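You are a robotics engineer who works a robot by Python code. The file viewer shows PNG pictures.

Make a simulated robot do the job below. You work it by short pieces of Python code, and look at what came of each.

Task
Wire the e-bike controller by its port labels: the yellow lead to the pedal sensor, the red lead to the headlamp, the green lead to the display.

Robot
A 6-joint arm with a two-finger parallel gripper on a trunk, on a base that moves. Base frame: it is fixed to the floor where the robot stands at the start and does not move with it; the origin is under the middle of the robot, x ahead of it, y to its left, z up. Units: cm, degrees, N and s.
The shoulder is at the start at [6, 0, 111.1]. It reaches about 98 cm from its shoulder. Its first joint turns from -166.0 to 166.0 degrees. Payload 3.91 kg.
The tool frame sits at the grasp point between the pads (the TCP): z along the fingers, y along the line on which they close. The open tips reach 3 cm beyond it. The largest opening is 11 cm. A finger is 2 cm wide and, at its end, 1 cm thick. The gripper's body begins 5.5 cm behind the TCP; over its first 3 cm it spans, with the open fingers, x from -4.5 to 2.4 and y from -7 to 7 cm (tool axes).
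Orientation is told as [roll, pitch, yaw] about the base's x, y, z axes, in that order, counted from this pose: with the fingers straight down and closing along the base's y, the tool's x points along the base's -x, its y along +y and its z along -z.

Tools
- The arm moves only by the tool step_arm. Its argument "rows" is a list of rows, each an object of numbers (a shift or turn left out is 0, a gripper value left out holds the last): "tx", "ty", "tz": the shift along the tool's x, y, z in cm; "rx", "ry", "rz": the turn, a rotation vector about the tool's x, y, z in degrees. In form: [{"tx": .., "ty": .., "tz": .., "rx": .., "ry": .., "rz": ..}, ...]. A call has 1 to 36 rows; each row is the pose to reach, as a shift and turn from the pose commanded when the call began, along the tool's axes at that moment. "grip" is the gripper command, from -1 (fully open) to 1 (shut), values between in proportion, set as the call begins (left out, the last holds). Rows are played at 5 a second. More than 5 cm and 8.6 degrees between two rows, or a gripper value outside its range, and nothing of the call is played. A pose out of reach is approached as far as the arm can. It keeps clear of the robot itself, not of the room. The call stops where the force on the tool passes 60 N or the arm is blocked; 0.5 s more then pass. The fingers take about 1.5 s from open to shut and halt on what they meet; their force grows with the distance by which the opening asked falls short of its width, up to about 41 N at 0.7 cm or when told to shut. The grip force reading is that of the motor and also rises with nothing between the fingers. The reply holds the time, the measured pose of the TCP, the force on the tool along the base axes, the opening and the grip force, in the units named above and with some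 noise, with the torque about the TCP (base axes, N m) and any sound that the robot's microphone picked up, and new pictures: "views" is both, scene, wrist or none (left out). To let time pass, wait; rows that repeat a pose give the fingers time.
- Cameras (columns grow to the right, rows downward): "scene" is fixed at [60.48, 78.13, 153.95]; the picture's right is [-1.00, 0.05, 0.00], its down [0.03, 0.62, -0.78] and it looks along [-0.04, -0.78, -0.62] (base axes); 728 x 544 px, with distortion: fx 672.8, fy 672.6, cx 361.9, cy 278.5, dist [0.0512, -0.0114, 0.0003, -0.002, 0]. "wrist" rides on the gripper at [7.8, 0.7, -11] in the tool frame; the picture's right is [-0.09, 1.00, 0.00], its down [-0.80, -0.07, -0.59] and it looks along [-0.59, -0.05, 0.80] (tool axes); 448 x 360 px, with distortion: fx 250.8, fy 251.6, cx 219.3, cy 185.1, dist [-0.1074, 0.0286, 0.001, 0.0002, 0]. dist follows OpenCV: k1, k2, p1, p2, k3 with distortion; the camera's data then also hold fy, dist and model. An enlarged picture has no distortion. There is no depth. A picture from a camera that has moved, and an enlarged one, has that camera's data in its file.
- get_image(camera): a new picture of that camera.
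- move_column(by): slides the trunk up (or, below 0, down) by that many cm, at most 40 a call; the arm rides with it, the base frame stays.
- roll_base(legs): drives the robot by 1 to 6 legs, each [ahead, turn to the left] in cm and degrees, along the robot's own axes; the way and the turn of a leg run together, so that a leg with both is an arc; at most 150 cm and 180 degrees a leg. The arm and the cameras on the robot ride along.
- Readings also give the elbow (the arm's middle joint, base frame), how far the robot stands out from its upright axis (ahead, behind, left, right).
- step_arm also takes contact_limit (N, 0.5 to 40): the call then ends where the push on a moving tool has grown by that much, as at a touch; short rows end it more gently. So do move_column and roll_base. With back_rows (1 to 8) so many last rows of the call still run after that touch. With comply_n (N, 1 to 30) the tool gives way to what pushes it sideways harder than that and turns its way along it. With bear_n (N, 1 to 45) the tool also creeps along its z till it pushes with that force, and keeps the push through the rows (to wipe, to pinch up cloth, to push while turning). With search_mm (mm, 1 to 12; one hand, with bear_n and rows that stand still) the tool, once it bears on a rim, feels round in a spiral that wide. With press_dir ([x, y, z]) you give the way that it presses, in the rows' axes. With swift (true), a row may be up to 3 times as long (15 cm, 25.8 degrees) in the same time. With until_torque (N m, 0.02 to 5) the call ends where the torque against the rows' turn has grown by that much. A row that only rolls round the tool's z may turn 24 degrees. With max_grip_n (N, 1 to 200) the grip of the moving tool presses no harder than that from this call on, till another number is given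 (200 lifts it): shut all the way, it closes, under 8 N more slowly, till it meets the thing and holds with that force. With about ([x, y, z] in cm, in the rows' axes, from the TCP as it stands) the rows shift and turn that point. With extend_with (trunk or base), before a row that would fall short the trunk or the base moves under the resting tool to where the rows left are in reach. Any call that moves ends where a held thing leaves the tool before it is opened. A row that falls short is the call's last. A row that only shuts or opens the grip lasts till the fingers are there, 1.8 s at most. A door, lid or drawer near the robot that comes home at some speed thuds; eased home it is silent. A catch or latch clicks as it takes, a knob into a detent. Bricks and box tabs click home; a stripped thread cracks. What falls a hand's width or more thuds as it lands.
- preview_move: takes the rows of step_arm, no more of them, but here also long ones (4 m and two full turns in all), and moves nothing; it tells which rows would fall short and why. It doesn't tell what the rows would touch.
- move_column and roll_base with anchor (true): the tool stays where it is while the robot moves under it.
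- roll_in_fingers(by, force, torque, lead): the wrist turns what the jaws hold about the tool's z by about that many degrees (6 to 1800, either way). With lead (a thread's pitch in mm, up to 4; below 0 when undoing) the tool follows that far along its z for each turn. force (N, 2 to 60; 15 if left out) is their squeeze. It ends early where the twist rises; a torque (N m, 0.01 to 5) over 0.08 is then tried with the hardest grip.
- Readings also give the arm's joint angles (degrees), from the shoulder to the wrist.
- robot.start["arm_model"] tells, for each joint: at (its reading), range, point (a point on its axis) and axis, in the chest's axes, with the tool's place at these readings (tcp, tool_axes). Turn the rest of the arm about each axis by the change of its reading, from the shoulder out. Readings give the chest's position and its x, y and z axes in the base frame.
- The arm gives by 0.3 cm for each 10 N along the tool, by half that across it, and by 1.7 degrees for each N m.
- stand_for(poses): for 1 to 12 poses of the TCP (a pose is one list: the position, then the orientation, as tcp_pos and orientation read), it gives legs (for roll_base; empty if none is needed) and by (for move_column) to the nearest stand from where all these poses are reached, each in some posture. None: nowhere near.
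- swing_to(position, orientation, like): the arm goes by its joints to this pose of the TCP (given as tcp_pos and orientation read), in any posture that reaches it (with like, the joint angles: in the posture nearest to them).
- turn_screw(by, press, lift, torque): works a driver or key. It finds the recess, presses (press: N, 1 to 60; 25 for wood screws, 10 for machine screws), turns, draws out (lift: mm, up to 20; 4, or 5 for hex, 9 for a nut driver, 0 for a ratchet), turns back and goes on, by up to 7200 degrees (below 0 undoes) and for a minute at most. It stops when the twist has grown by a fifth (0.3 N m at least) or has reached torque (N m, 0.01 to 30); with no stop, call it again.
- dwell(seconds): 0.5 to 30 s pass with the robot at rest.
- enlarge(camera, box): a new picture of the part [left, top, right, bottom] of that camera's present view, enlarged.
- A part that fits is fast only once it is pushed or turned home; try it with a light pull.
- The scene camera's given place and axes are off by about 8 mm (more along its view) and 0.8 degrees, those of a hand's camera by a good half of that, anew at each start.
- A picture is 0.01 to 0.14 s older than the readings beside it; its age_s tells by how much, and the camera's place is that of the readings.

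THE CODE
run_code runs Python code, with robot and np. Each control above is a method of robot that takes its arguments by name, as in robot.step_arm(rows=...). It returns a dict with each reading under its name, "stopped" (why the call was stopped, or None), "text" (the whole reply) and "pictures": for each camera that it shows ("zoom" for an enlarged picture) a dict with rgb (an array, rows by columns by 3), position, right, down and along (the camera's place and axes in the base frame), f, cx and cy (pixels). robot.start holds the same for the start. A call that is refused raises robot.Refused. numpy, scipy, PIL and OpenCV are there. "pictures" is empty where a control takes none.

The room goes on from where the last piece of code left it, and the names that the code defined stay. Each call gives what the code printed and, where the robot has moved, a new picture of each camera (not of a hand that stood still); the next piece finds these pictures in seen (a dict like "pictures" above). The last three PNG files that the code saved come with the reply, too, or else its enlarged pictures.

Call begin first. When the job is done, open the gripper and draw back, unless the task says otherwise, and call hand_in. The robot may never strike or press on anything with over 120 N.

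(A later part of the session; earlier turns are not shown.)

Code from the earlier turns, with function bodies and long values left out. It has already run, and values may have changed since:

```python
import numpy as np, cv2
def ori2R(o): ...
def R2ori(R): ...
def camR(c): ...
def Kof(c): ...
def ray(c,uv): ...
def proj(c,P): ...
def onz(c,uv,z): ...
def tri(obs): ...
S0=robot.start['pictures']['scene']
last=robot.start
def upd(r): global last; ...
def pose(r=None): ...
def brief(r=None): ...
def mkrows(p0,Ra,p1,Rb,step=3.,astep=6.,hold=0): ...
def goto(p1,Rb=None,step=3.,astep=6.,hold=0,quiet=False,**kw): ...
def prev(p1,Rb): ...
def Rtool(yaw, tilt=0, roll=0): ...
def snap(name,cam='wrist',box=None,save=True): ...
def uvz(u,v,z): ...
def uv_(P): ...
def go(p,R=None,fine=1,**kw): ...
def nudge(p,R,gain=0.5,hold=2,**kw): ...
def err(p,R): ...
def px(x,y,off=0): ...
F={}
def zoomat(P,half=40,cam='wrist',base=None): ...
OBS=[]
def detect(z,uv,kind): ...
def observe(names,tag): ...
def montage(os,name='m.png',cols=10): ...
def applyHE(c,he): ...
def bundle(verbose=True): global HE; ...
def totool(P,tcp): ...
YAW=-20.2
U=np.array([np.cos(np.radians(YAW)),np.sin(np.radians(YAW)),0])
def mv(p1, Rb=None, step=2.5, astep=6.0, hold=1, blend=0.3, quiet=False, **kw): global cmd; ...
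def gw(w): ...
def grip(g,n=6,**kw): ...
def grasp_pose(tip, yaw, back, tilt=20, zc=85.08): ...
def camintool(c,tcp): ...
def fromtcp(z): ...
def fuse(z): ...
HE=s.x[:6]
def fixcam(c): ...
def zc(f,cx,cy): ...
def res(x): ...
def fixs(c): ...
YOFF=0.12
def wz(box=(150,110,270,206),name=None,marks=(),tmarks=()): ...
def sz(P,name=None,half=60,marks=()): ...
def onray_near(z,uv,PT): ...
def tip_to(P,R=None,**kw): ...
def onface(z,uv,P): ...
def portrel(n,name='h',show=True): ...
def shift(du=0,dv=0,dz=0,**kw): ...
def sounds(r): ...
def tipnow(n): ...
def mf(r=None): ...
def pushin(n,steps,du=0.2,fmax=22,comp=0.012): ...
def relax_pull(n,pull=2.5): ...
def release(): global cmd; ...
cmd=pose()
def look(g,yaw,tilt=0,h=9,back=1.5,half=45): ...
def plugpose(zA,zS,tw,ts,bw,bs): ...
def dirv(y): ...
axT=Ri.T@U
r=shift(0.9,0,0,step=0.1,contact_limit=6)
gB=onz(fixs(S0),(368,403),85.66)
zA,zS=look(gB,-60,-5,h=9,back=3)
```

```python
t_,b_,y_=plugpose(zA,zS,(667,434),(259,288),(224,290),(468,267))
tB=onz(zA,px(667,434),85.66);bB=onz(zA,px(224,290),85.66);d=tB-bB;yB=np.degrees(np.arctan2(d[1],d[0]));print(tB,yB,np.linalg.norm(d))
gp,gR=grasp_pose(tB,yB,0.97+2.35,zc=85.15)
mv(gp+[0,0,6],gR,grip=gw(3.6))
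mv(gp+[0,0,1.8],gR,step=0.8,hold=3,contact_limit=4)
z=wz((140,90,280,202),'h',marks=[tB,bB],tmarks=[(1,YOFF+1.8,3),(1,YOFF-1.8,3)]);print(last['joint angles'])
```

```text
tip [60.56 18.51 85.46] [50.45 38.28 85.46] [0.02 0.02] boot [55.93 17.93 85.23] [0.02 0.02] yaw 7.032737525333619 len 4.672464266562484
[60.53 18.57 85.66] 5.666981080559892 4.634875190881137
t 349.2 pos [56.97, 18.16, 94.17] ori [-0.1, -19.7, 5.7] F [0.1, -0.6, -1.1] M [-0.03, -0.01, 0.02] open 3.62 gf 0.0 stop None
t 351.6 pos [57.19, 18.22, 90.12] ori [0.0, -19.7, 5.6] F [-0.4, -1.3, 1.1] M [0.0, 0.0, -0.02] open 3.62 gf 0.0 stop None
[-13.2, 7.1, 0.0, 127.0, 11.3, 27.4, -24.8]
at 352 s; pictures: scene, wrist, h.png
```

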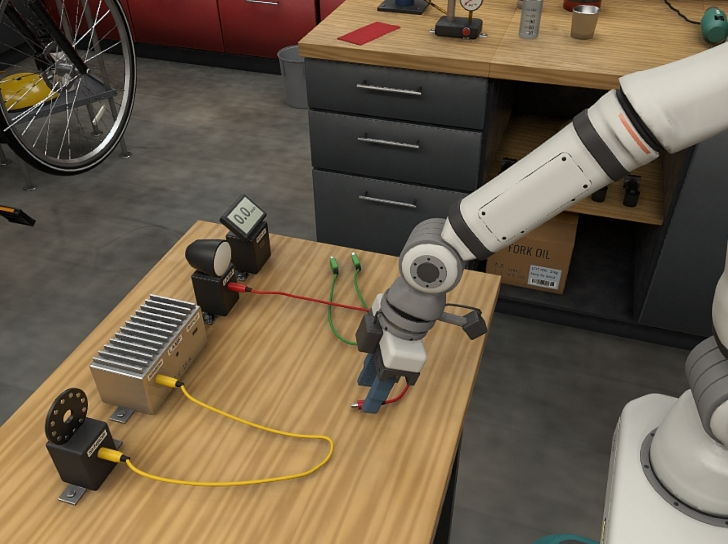

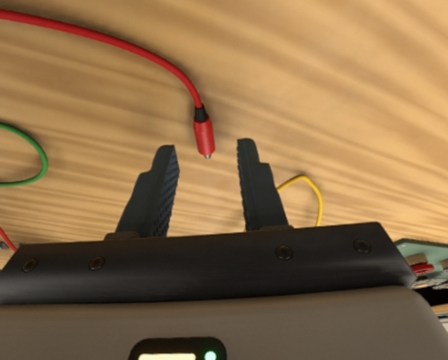

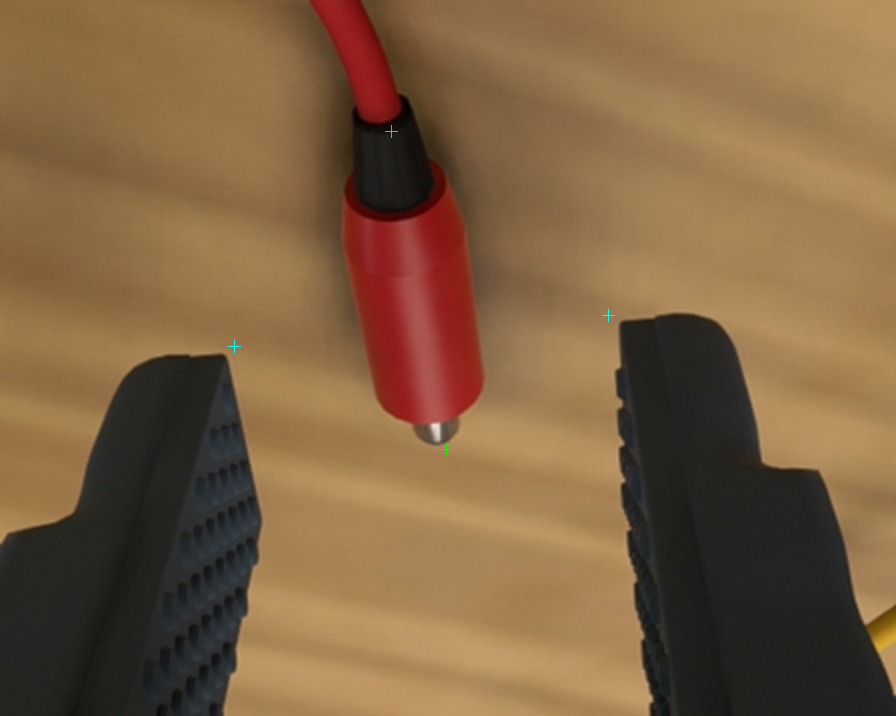

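```python
tB2=tB-0.15*dirv(yB)-0.07*dirv(yB+90)
gp,gR=grasp_pose(tB2,yB,0.97+2.35,zc=85.12)
r=mv(gp,gR,step=0.3,hold=2,contact_limit=5)
if not r['stopped']:
    grip(1,8)
    z=wz();tcp_g=z['tcp'];tipT0=totool(tB2-0.22*dirv(yB),tcp_g);print(tipT0)
    mv(cmd[0]+[0,0,5],step=1)
    mv(uvz(63,37,93),Rtool(-10,20),step=1,hold=3,contact_limit=3)
    upd(robot.dwell(seconds=0.5))
    z=wz((172,145,247,205),'h2',tmarks=[tipT0])
    p_,R_=z['tcp'];tw=p_+R_@tipT0;ax=R_@axT
    zS=sz(tw-2*U,'s',marks=[tw,tw-4.4*ax])
```

```text
t 353.6 pos [56.89, 18.14, 88.21] ori [-0.1, -20.2, 5.7] F [0.0, 0.7, -0.3] M [0.0, 0.02, 0.02] open 3.62 gf 0.0 stop None
t 356.0 pos [56.95, 17.93, 88.19] ori [-0.1, -20.2, 5.7] F [-0.7, 0.5, 1.0] M [0.04, -0.02, 0.0] open 1.02 gf 40.9 stop None
[-2.16  0.25  3.52]
t 357.4 pos [56.84, 17.97, 93.44] ori [-0.1, -20.2, 5.7] F [-0.7, -0.4, 0.5] M [0.02, 0.01, 0.01] open 1.02 gf 40.9 stop None
t 364.5 pos [72.02, 13.01, 92.95] ori [0.3, -20.1, -10.1] F [-0.4, -0.1, 0.2] M [0.05, -0.01, 0.0] open 1.02 gf 41.3 stop None
at 365 s; pictures: scene, wrist, h2.png, s.png
```

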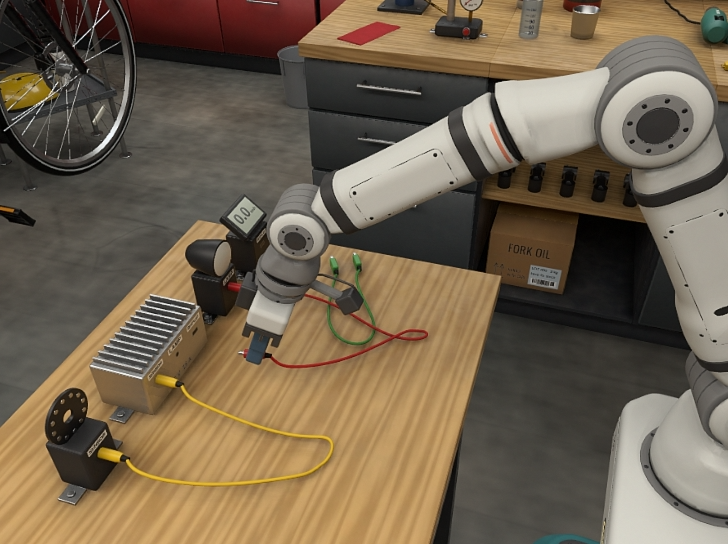

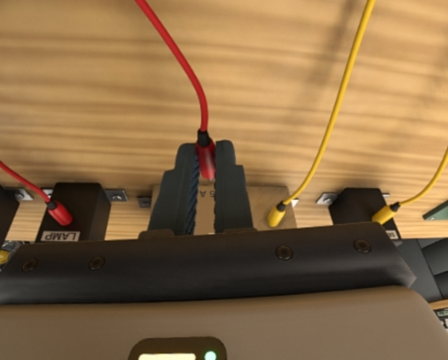

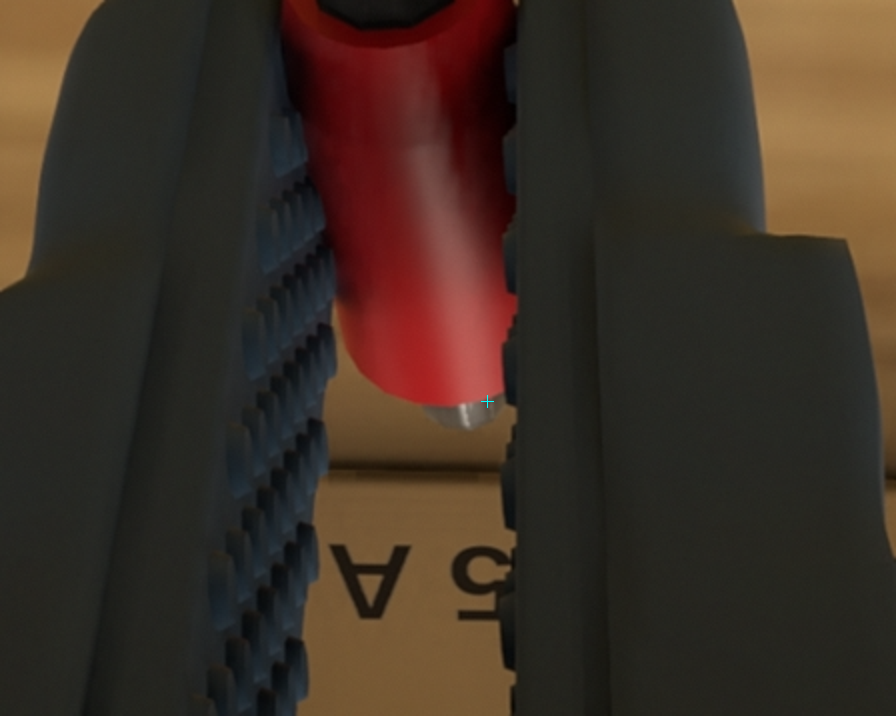

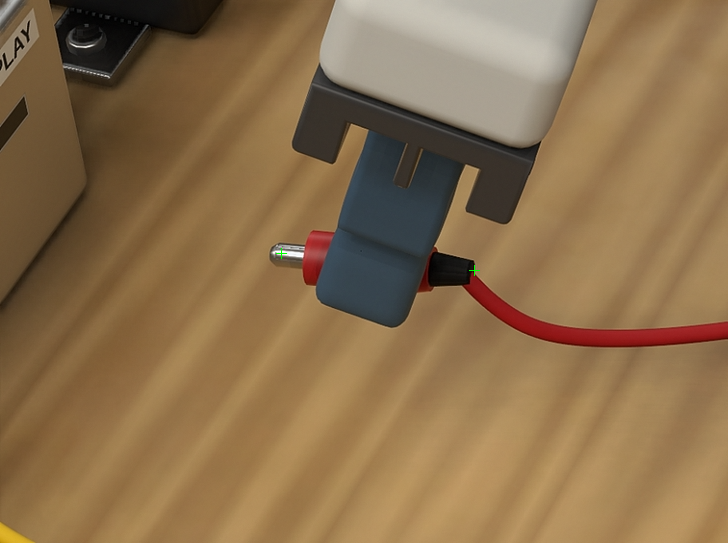

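```python
P,e=tri([(z,px(466,394)),(zS,(279,254))]);cT=totool(P,z['tcp']);print(cT,e,tipT0)
tipT=onray_near(z,px(466,394),(cT+tipT0)/2)+0.2*axT;print(tipT)
tip_to(F['cL']-3*U,step=1.2,contact_limit=4)
tip_to(F['cL']-1.2*U,step=0.6,hold=3,contact_limit=5)
e,z=portrel('cL','h0')
shift(-e[0]-0.5,-e[1]*0.5,-e[2]*0.5,contact_limit=4)
e,z=portrel('cL','h1')
```

```text
[-2.21  0.13  3.7 ] [0.02 0.02] [-2.16  0.25  3.52]
[-2.36  0.13  3.68]
t 368.1 pos [77.75, 13.72, 92.21] ori [0.3, -19.7, -20.3] F [-0.6, -0.2, -1.1] M [0.01, -0.01, -0.01] open 1.02 gf 41.2 stop None
t 369.6 pos [79.52, 13.14, 92.02] ori [0.3, -19.7, -20.3] F [0.3, 0.0, -0.1] M [0.0, 0.0, 0.0] open 1.02 gf 40.9 stop None
NOT seen [0. 0. 0.] tip-port [-1.14 -0.01 -0.18] ori [  0.22 -19.69 -20.25]
t 371.3 pos [80.16, 12.99, 92.37] ori [0.3, -19.7, -20.3] F [-0.3, 0.2, -0.4] M [-0.02, 0.01, 0.02] open 1.02 gf 40.8 stop None
NOT seen [0. 0. 0.] tip-port [-0.57  0.1   0.1 ] ori [  0.25 -19.68 -20.26]
at 372 s; pictures: scene, wrist, h0.png, h1.png
```

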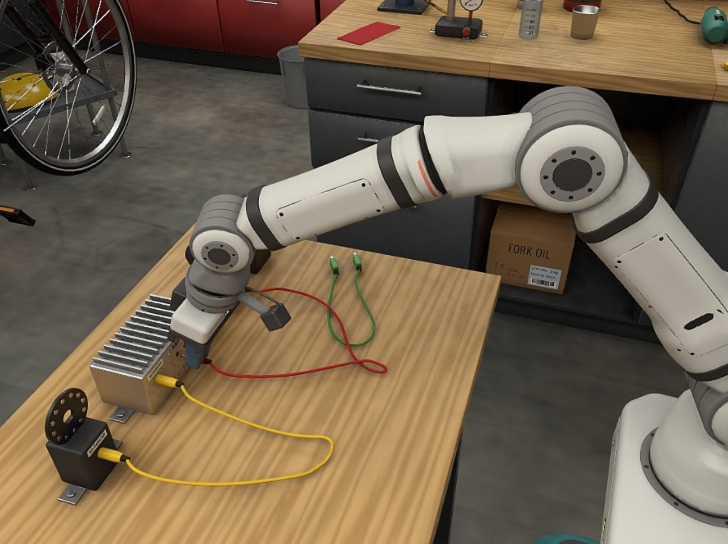

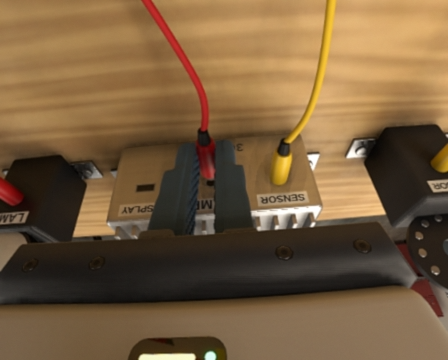

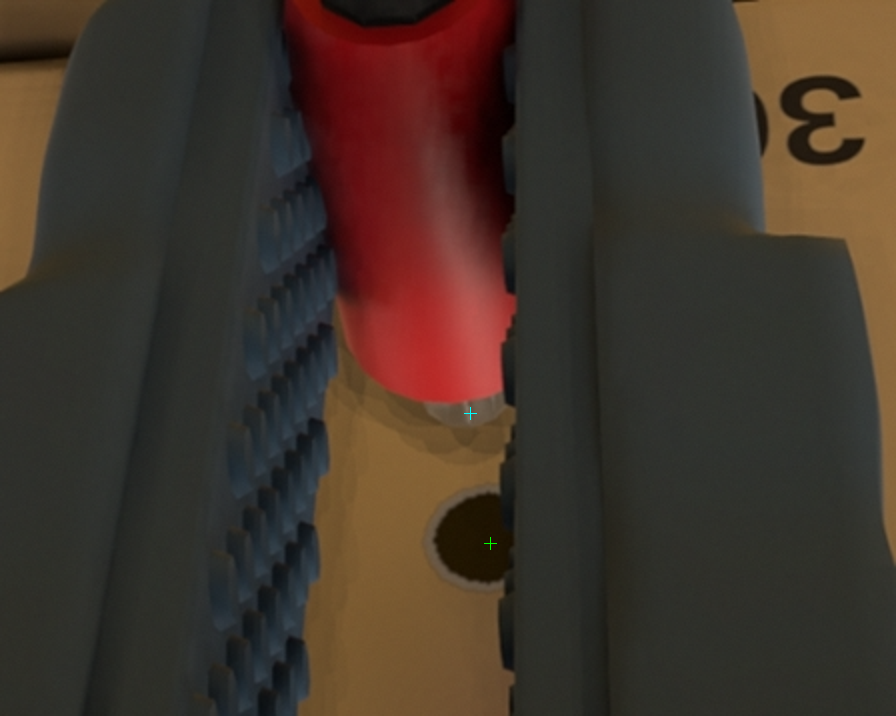

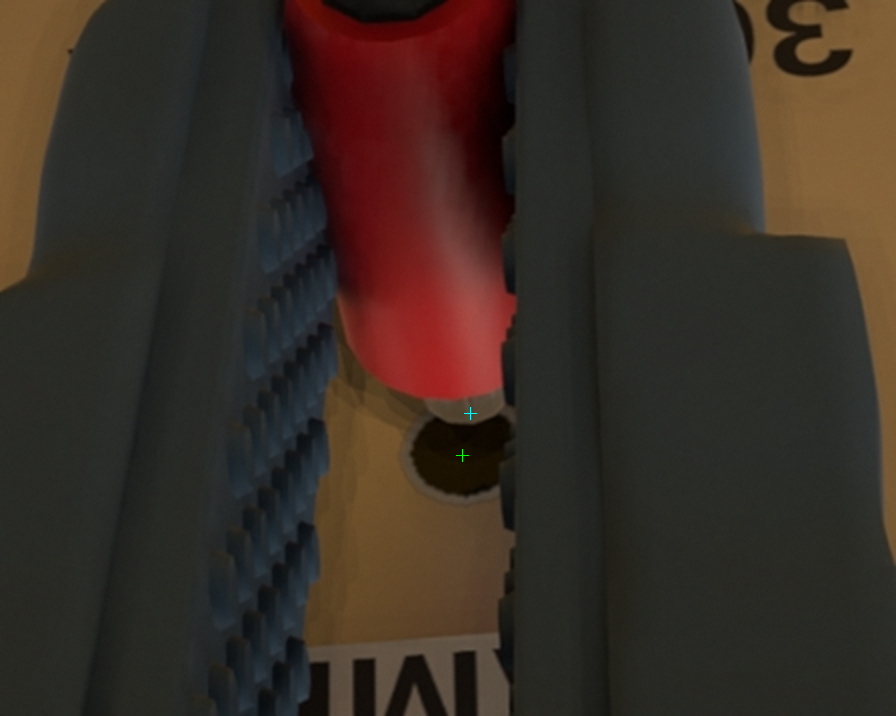

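```python
r=shift(1.0,-0.04,-0.02,step=0.1,contact_limit=6);print(mf(),sounds(r))
e,z=portrel('cL','h0')
if e[0]>0.2:
    pushin('cL',9,fmax=15)
    e,z=portrel('cL','h1')
```

```text
t 374.0 pos [80.54, 12.63, 92.24] ori [0.3, -19.7, -20.3] F [-0.6, 0.7, 0.8] M [-0.04, 0.02, 0.0] open 1.03 gf 40.9 stop stopped in row 8: the force on the tool changed by as much as was asked; the commanded pose now lies on the row's line, as far along as the tool got
[-0.8   0.45  0.8 ] []
NOT seen [0. 0. 0.] tip-port [0.06 0.03 0.08] ori [  0.24 -19.68 -20.21]
at 375 s; pictures: scene, wrist, h0.png
```

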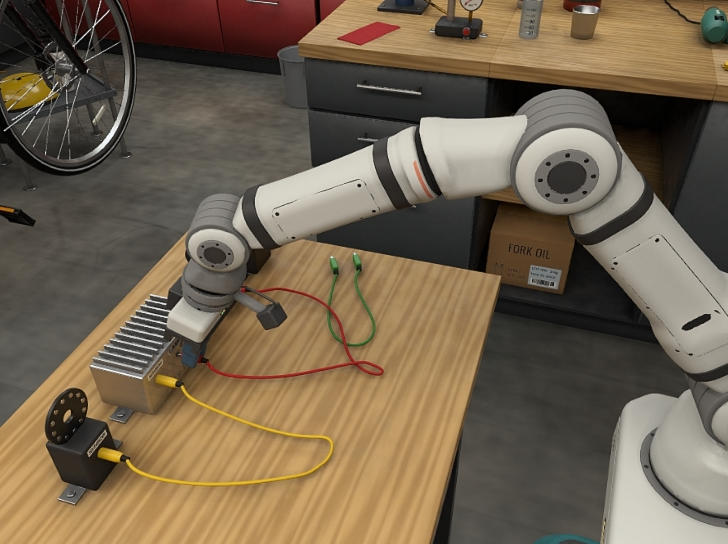

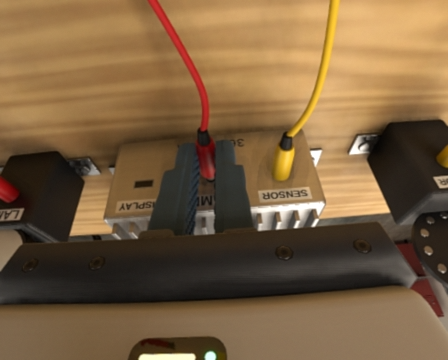

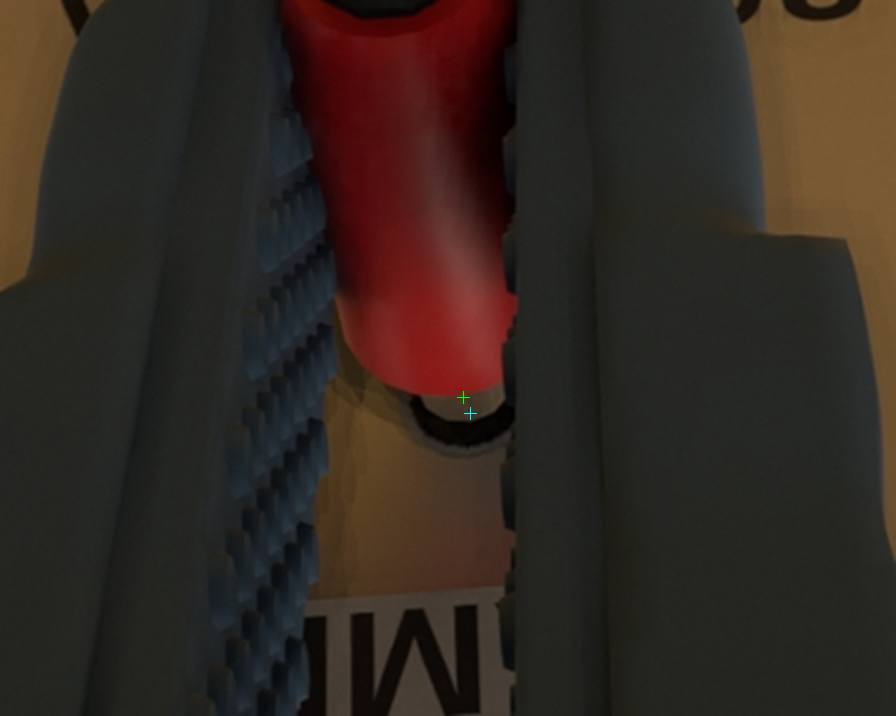

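```python
shift(0.0,0,0.07,hold=3)
pushin('cL',3,du=0.17,fmax=8)
e,z=portrel('cL','h1')
```

```text
t 375.4 pos [80.56, 12.61, 92.25] ori [0.3, -19.7, -20.3] F [-0.2, 0.5, -0.1] M [0.04, 0.02, 0.03] open 1.02 gf 41.1 stop None
tip [0.18 0.05 0.16] F [-1.3   1.83  0.86] M [0.07, -0.02, 0.06] []
tip [ 0.32  0.   -0.03] F [-3.44  0.72 -0.34] M [0.02, 0.05, 0.03] []
tip [0.38 0.06 0.12] F [-4.74 -0.79 -0.06] M [0.07, 0.13, 0.07] []
NOT seen [0. 0. 0.] tip-port [0.42 0.03 0.14] ori [ -0.23 -19.84 -20.  ]
at 380 s; pictures: scene, wrist, h1.png
```

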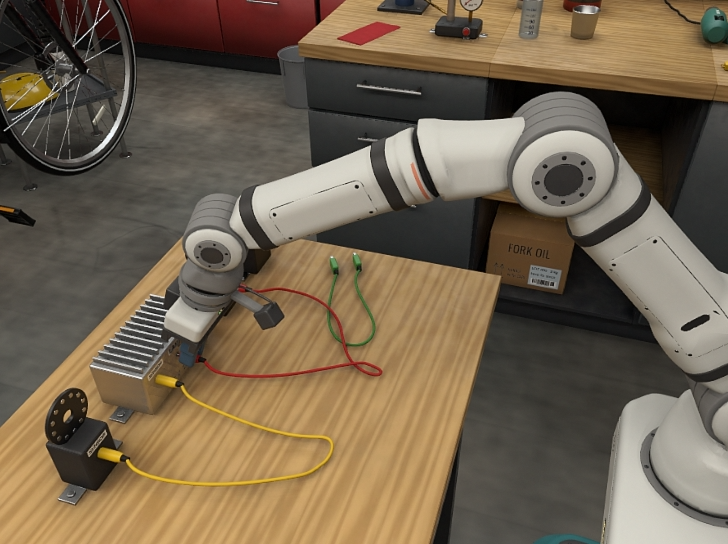

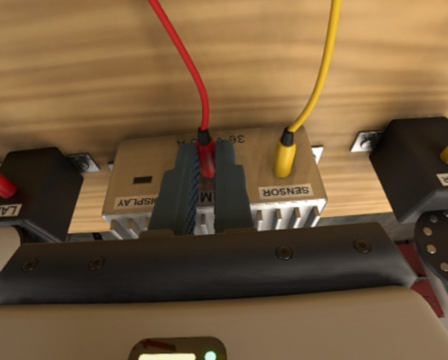

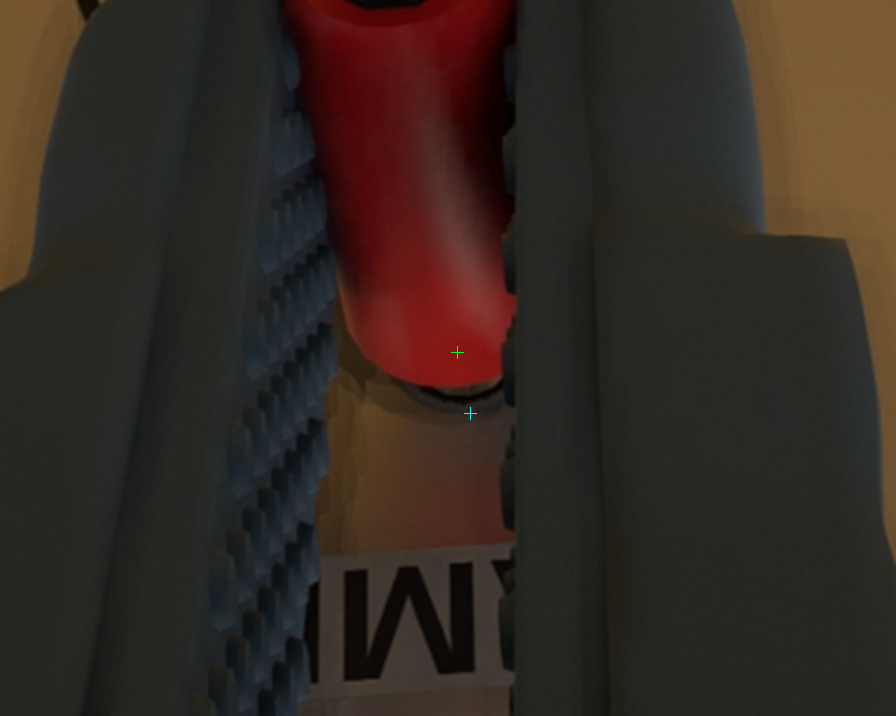

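```python
pushin('cL',8,du=0.22,fmax=15)
e,z=portrel('cL','h1')
```

```text
tip [ 0.41 -0.04  0.13] F [-7.45  2.29  0.41] M [0.13, 0.13, 0.1] []
tip [ 0.58 -0.02  0.15] F [-11.24   1.32  -0.02] M [0.14, 0.26, 0.03] []
tip [0.88 0.09 0.22] F [-8.3  -1.48  0.05] M [0.04, 0.25, -0.04] ['heard: snap']
tip [ 0.96 -0.04  0.17] F [-10.08   1.9    2.07] M [0.15, 0.25, 0.04] []
tip [ 0.96 -0.06  0.17] F [-16.88   0.65   0.87] M [0.16, 0.36, -0.01] []
seen [ 0.    0.28 -0.02] tip-port [ 1.03 -0.33  0.21] ori [ -0.09 -19.12 -20.02]
at 386 s; pictures: scene, wrist, h1.png
```

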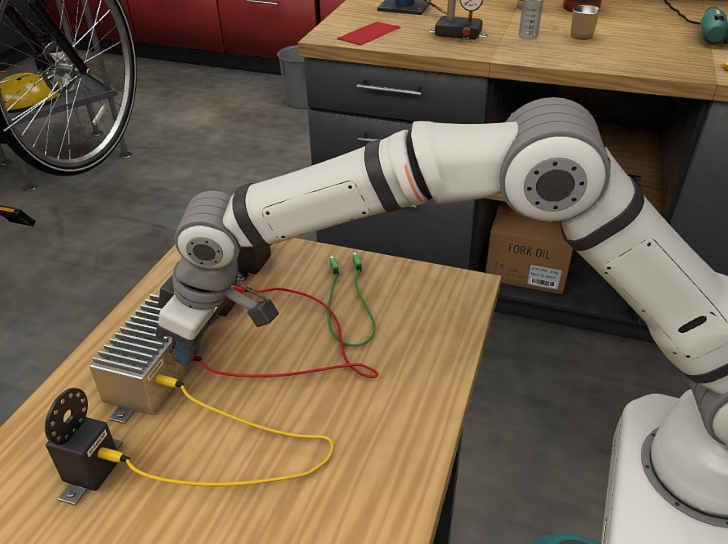

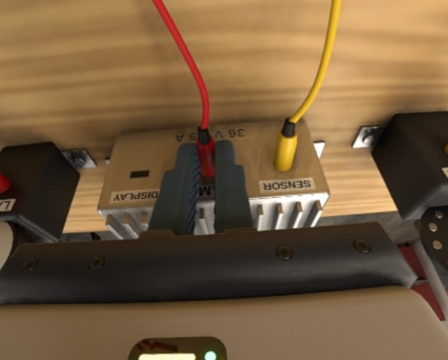

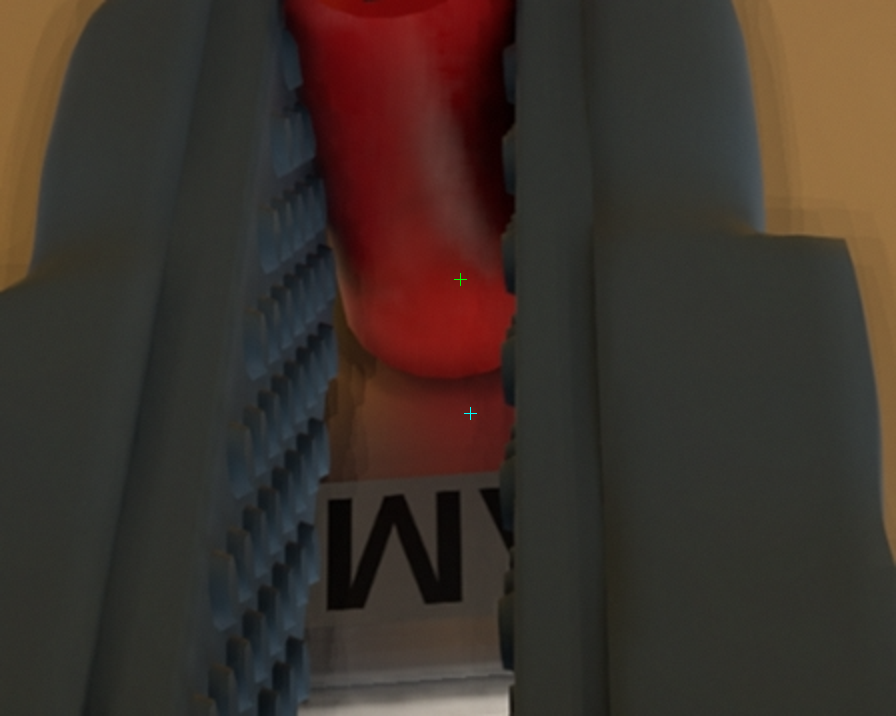

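```python
relax_pull('cL',pull=1.5)
release()
mv(uvz(58,14,101),Rtool(YAW,-10),hold=3,grip=gw(9))
upd(robot.dwell(seconds=0.5))
s_=sz(F['cL']-2*U,'s2')
g1=onz(fixs(S0),(334,265),86);g2=onz(fixs(S0),(357,262),86);print(uv_(g1),uv_(g2))
base=fixcam(robot.get_image(camera='wrist')['pictures']['wrist']);u,v=proj(base,(g1+g2)/2)[0]
zA=wz((u-55,v-44,u+55,v+44),'h')
zS=sz(onz(fixs(S0),(345,330),85.3),'s',half=65)
```

```text
tip [ 0.97 -0.06  0.2 ] F [-13.88  -0.78   0.53] []
tip [ 0.96 -0.05  0.2 ] F [-9.43  0.62  1.66] []
tip [ 0.97 -0.05  0.23] F [-5.4  -0.6   0.02] []
tip [ 0.96 -0.06  0.24] F [-2.92  0.31 -1.94] []
tip [ 0.96 -0.05  0.24] F [-0.47  0.34 -1.94] []
tip [ 0.96 -0.06  0.25] F [-0.82 -0.2   0.22] []
tip [ 0.96 -0.08  0.26] F [ 2.74 -1.51  2.1 ] []
[-0.31  0.21  3.01]
t 394.8 pos [81.54, 12.31, 92.38] ori [-0.3, -19.8, -19.9] F [0.1, 0.4, -0.3] M [-0.02, 0.03, 0.0] open 3.24 gf 0.1 stop None
[]
t 396.7 pos [80.32, 12.75, 95.62] ori [-0.3, -19.8, -19.9] F [0.1, 1.0, 0.4] M [0.01, -0.05, -0.03] open 3.24 gf 0.0 stop None
t 397.7 pos [76.59, 13.88, 99.57] ori [-0.3, -19.8, -19.9] F [0.0, 0.1, 0.6] M [-0.01, -0.02, -0.01] open 3.24 gf 0.0 stop None
t 400.6 pos [58.86, -6.83, 100.73] ori [0.2, 9.6, -20.4] F [-0.5, 0.3, 0.0] M [0.02, 0.0, 0.01] open 8.97 gf 0.1 stop None
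[62.93 10.11 86.  ] [59.49  8.17 86.  ]
at 401 s; pictures: scene, wrist, s2.png, h.png, s.png
```

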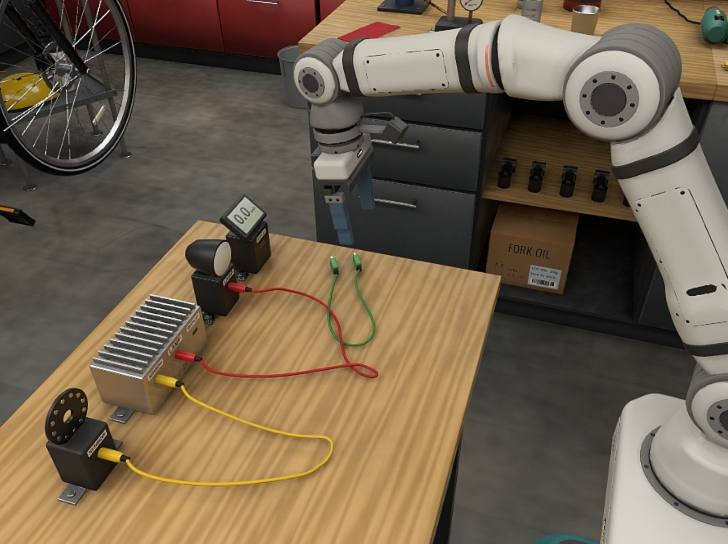

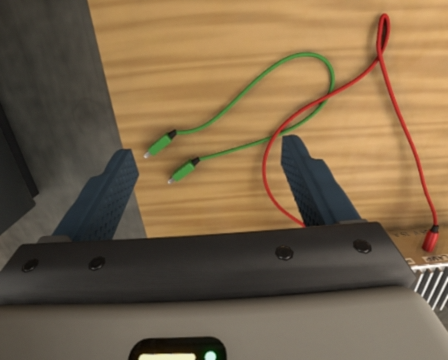

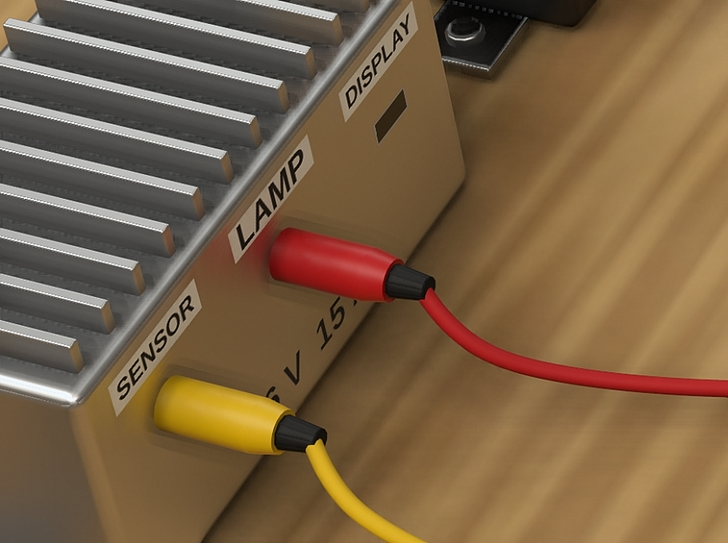

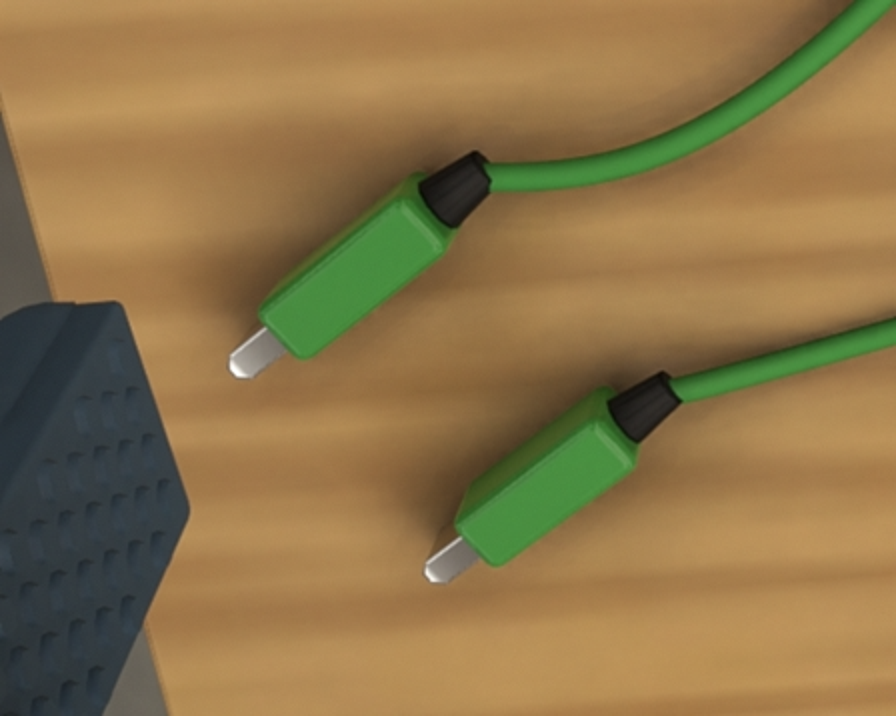

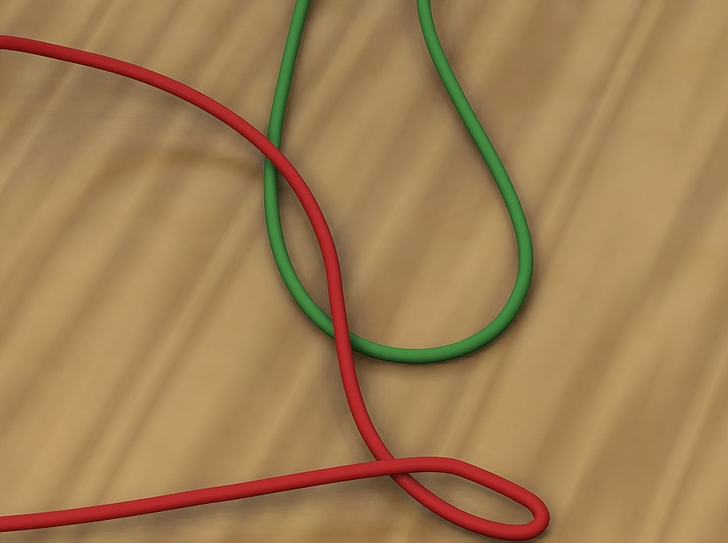

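```python
zA0=zA
t1=onz(zA,px(436,573),86.4);t2=onz(zA,px(238,368),86.4);print(t1,t2)
mid=(t1+t2)/2
R=Rtool(95,25);p=mid-dirv(95)*5+[0,0,7]
prev(p+[0,0,6],R)
mv(p+[0,0,8],Rtool(40,10),grip=gw(11))
mv(p+[0,0,6],R)
mv(p,R,hold=3,contact_limit=4)
upd(robot.dwell(seconds=0.5))
base=fixcam(robot.get_image(camera='wrist')['pictures']['wrist']);u,v=proj(base,mid-[0,0,0.3])[0]
zB=wz((u-50,v-40,u+50,v+40),'h');print(last['joint angles'])
```

```text
[ 63.17 -14.33  86.4 ] [ 59.24 -15.21  86.4 ]
every row is in reach
t 403.9 pos [61.48, -19.87, 101.28] ori [0.2, -10.1, 39.9] F [-0.7, -0.2, -0.1] M [0.0, -0.01, 0.03] open 10.97 gf 0.0 stop None
t 406.6 pos [61.83, -19.63, 99.24] ori [-0.1, -25.2, 95.0] F [0.1, -0.3, -0.1] M [-0.01, -0.02, 0.04] open 10.97 gf 0.0 stop None
t 409.7 pos [61.72, -19.59, 93.54] ori [-0.1, -25.1, 94.9] F [-0.3, 0.4, 0.2] M [-0.02, 0.01, 0.01] open 10.97 gf 0.1 stop None
[23.4, 54.8, 0.0, 42.6, 15.7, 102.2, -140.9]
at 410 s; pictures: scene, wrist, h.png
```

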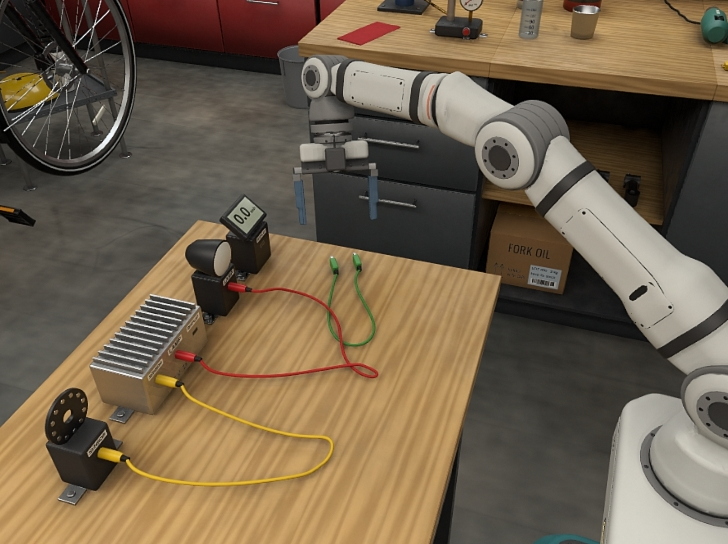

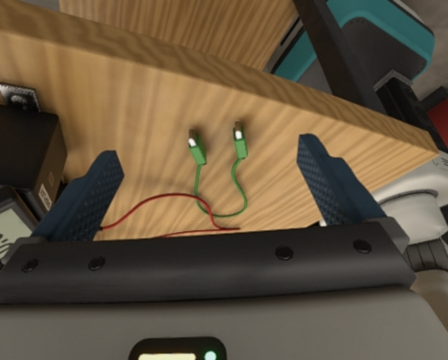

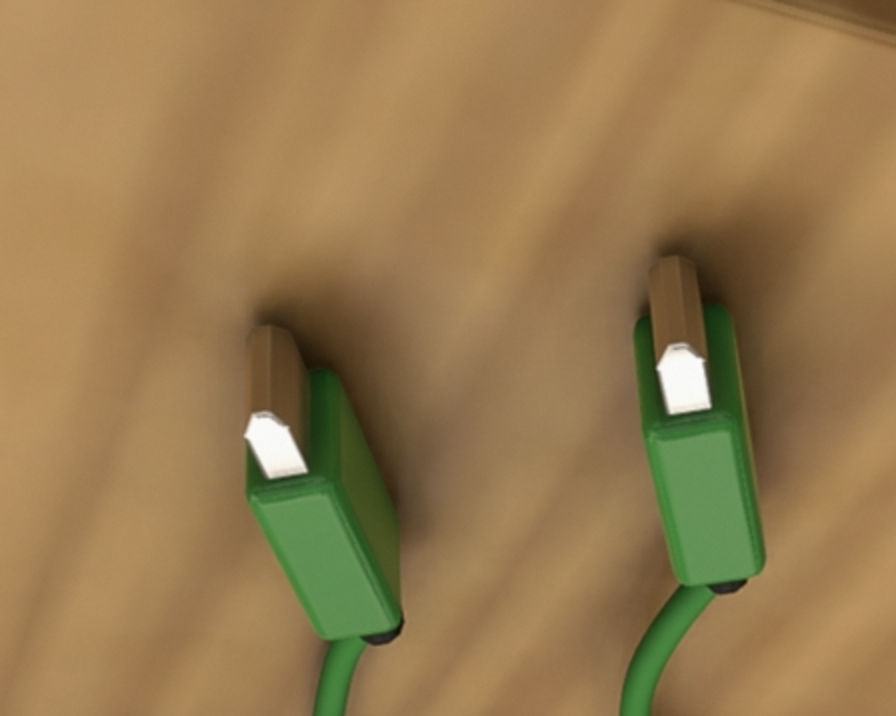

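```python
pts={}
for n,a,b in [('FL',(459,528),(328,488)),('FR',(495,565),(252,497)),('RL',(598,415),(398,620)),('RR',(634,460),(320,637)),('tip',(430,578),(261,414))]:
    P,e=tri([(zA0,px(*a)),(zB,px(*b))]);pts[n]=P;print(n,P,e)
print('len',np.linalg.norm(pts['FL']-pts['RL']),'thick',np.linalg.norm(pts['FL']-pts['FR']),'blade',np.linalg.norm(pts['tip'][:2]-(pts['FL']+pts['FR'])[:2]/2))
o,d=ray(zB,px(270,325));k=((pts['tip']-o)[:2]@d[:2])/(d[:2]@d[:2]);print('blade bottom',o+k*d)
o5=[o for o in OBS if o['tag']==5 and o['n']=='cD'][0];z5=applyHE(fuse(o5['z']),HE);c=o5['uv']
for q in [(-37,-13),(38,-17),(38,12),(-36,18)]: print(uv_(onface(z5,c+q,F['cD'])-F['cD']))
for q in [(430,0),(470,100),(515,200),(528,260),(500,325),(420,355),(350,342),(275,160)]: print(q,uv_(onz(zS,q,85.2)))
```

```text
FL [ 62.52 -13.58  86.63] [0.09 0.09]
FR [ 63.27 -13.41  86.59] [0.08 0.08]
RL [ 61.9  -10.99  86.48] [0.07 0.07]
RR [ 62.73 -10.83  86.55] [0.04 0.04]
tip [ 63.11 -14.45  86.4 ] [0.09 0.09]
len 2.661712591737175 thick 0.7732237686361002 blade 0.982036255201252
blade bottom [ 62.95 -14.44  85.25]
[ 0.   -0.62 -0.31]
[-0.    0.73 -0.25]
[0.   0.75 0.31]
[-0.   -0.57  0.29]
(430, 0) [58.16 12.27 85.2 ]
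(470, 100) [55.62 16.35 85.2 ]
(515, 200) [53.1  20.12 85.2 ]
(528, 260) [52.03 22.38 85.2 ]
(500, 325) [51.98 25.06 85.2 ]
(420, 355) [53.65 26.78 85.2 ]
(350, 342) [55.58 26.86 85.2 ]
(275, 160) [60.04 20.47 85.2 ]
at 410 s; pictures: none, as the robot has not moved
```

```python
mv(cmd[0]+[0,0,8],Rtool(85,10),grip=gw(2))
pc=uvz(52.03,22.4,85.18);gR=Rtool(82,0);gp=np.array([pc[0],pc[1],88.05])-gR@np.array([0,YOFF,0])
mv(gp+[0,0,10],gR)
mv(gp+[0,0,1.8],gR,hold=3,step=1.5)
z=wz((140,90,280,202),'h',marks=[pc],tmarks=[(1,YOFF+1,3),(1,YOFF-1,3),(0,YOFF,4.6)])
```

```text
t 411.7 pos [61.77, -19.55, 101.4] ori [-0.1, -10.1, 84.8] F [0.5, 0.4, 0.2] M [-0.01, 0.04, -0.02] open 2.01 gf 0.1 stop None
t 414.4 pos [56.59, 3.09, 98.09] ori [-0.1, 0.1, 82.1] F [0.7, -0.5, -0.3] M [0.02, 0.04, 0.01] open 2.01 gf 0.1 stop None
t 416.3 pos [56.71, 3.2, 89.79] ori [-0.1, 0.1, 82.1] F [0.9, -0.9, -0.3] M [-0.02, 0.02, 0.0] open 2.01 gf 0.0 stop None
at 416 s; pictures: scene, wrist, h.png
```

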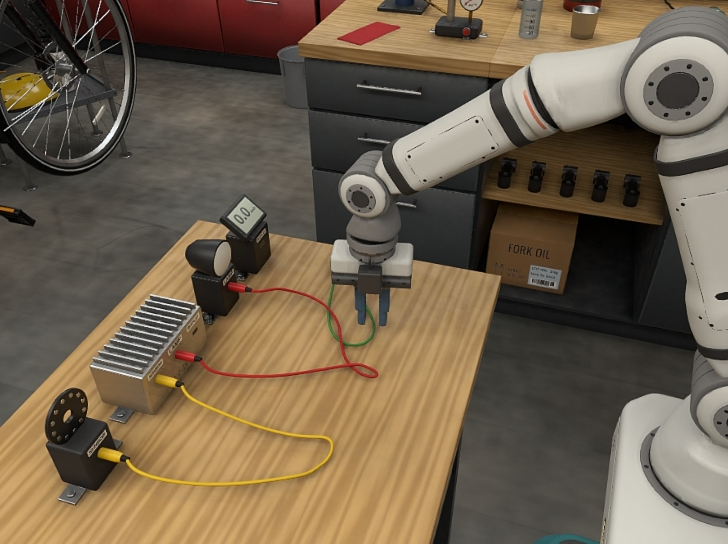

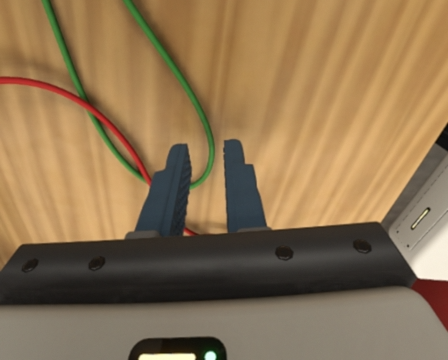

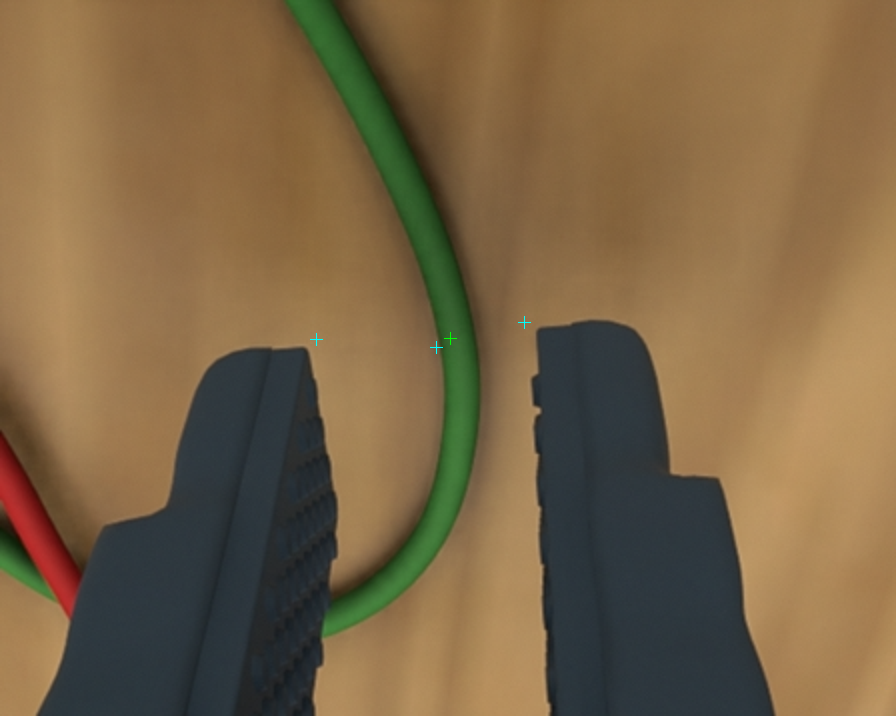

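```python
r=mv(gp-[0,0,0.4],gR,step=0.12,contact_limit=3)
grip(1,8,max_grip_n=20)
mv(cmd[0]+[0,0,0.5],step=0.5)
mv(uvz(43,15,88.6),Rtool(50,0),step=0.7,hold=3,contact_limit=3)
```

```text
t 420.5 pos [56.64, 2.96, 87.95] ori [-0.1, 0.1, 82.1] F [0.7, 0.9, 0.8] M [0.01, -0.03, 0.03] open 2.01 gf 0.1 stop stopped in row 18: the force on the tool changed by as much as was asked; the commanded pose now lies on the row's line, as far along as the tool got
t 423.3 pos [56.67, 2.95, 87.95] ori [0.0, 0.1, 82.1] F [-0.1, 0.0, 0.5] M [0.01, 0.0, 0.01] open 0.32 gf 22.3 stop None
t 423.9 pos [56.74, 3.02, 88.38] ori [0.0, 0.1, 82.1] F [-0.4, -0.2, -0.5] M [0.02, 0.03, -0.01] open 0.32 gf 22.7 stop None
t 429.4 pos [45.42, -0.88, 88.69] ori [0.3, 0.0, 50.2] F [0.6, -0.8, 0.3] M [0.01, 0.0, 0.04] open 0.32 gf 22.8 stop None
at 430 s; pictures: scene, wrist
```

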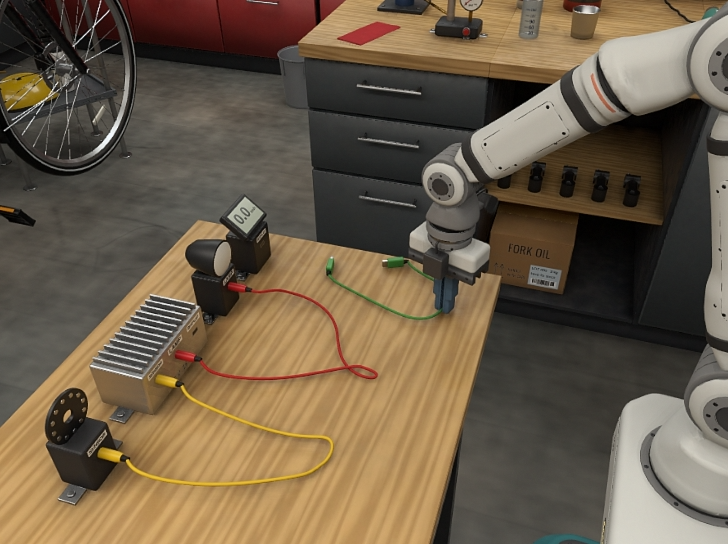

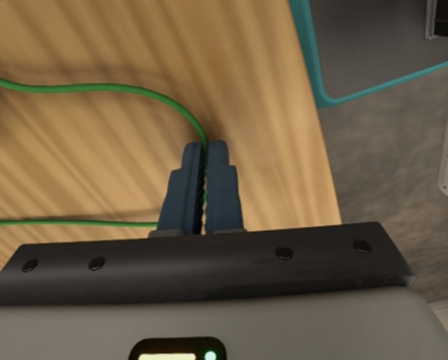

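```python
mv(uvz(43,19,88.4),Rtool(50,0),step=0.6,hold=3,contact_limit=3)
grip(gw(2.5),5,max_grip_n=200)
mv(cmd[0]+[0,0,8],step=1.5)
mv(uvz(57,12,101),Rtool(YAW,-10),hold=3,grip=gw(11))
upd(robot.dwell(seconds=0.5))
zS=sz(onz(fixs(S0),(365,275),85.3),'s',half=65)
```

```text
t 432.3 pos [46.89, 3.1, 88.37] ori [0.3, 0.0, 50.2] F [-0.9, -0.1, 0.3] M [0.02, 0.02, 0.03] open 0.32 gf 22.6 stop None
t 433.9 pos [46.9, 3.1, 88.35] ori [0.3, 0.0, 50.2] F [0.7, -0.8, -0.3] M [-0.02, -0.04, 0.01] open 2.5 gf 0.0 stop None
t 435.5 pos [46.75, 3.04, 96.39] ori [0.3, 0.0, 50.2] F [0.3, -0.2, -0.3] M [-0.04, 0.01, 0.02] open 2.5 gf 0.0 stop None
t 438.6 pos [57.81, -8.52, 101.11] ori [-0.1, 9.9, -20.6] F [0.8, 1.3, -0.2] M [-0.03, 0.0, 0.04] open 11.02 gf 0.3 stop None
at 439 s; pictures: scene, wrist, s.png
```

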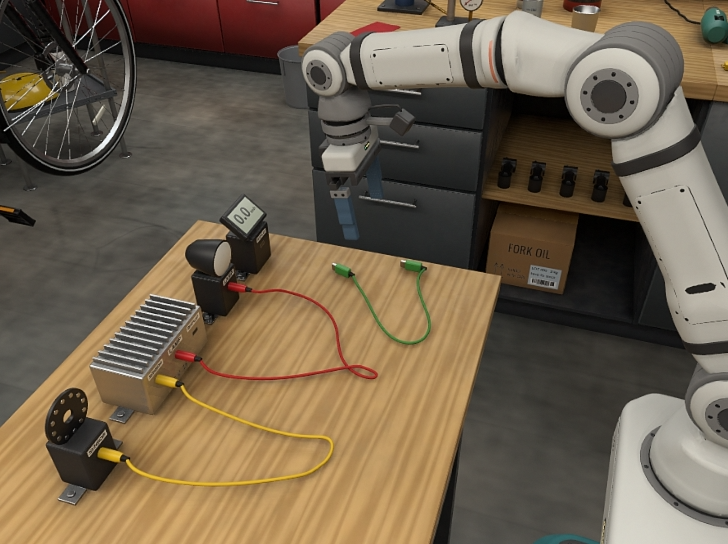

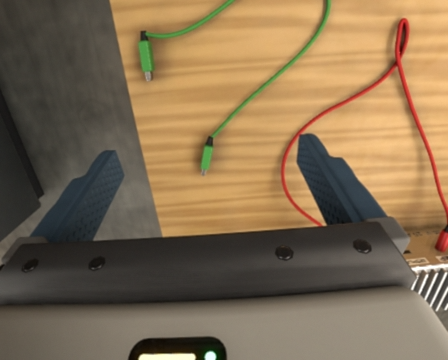

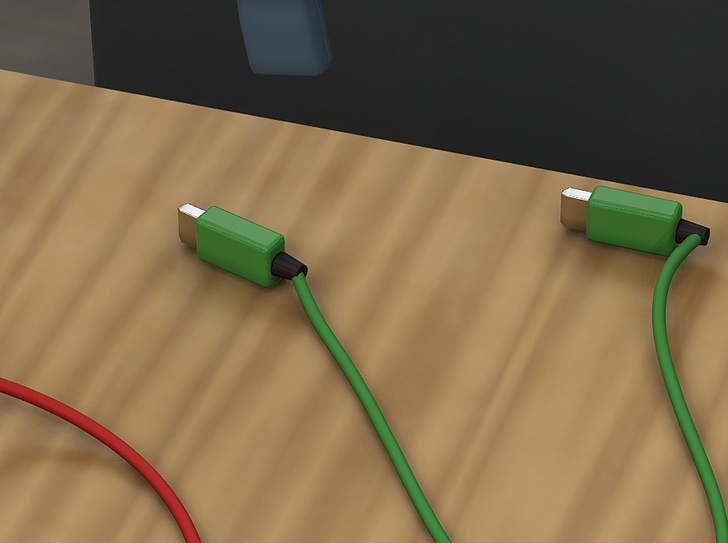

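```python
zA=wz((105,18,195,90),'h')
zA1=wz((162,120,252,192),'h1')
```

```text
at 439 s; pictures: h.png, h1.png
```

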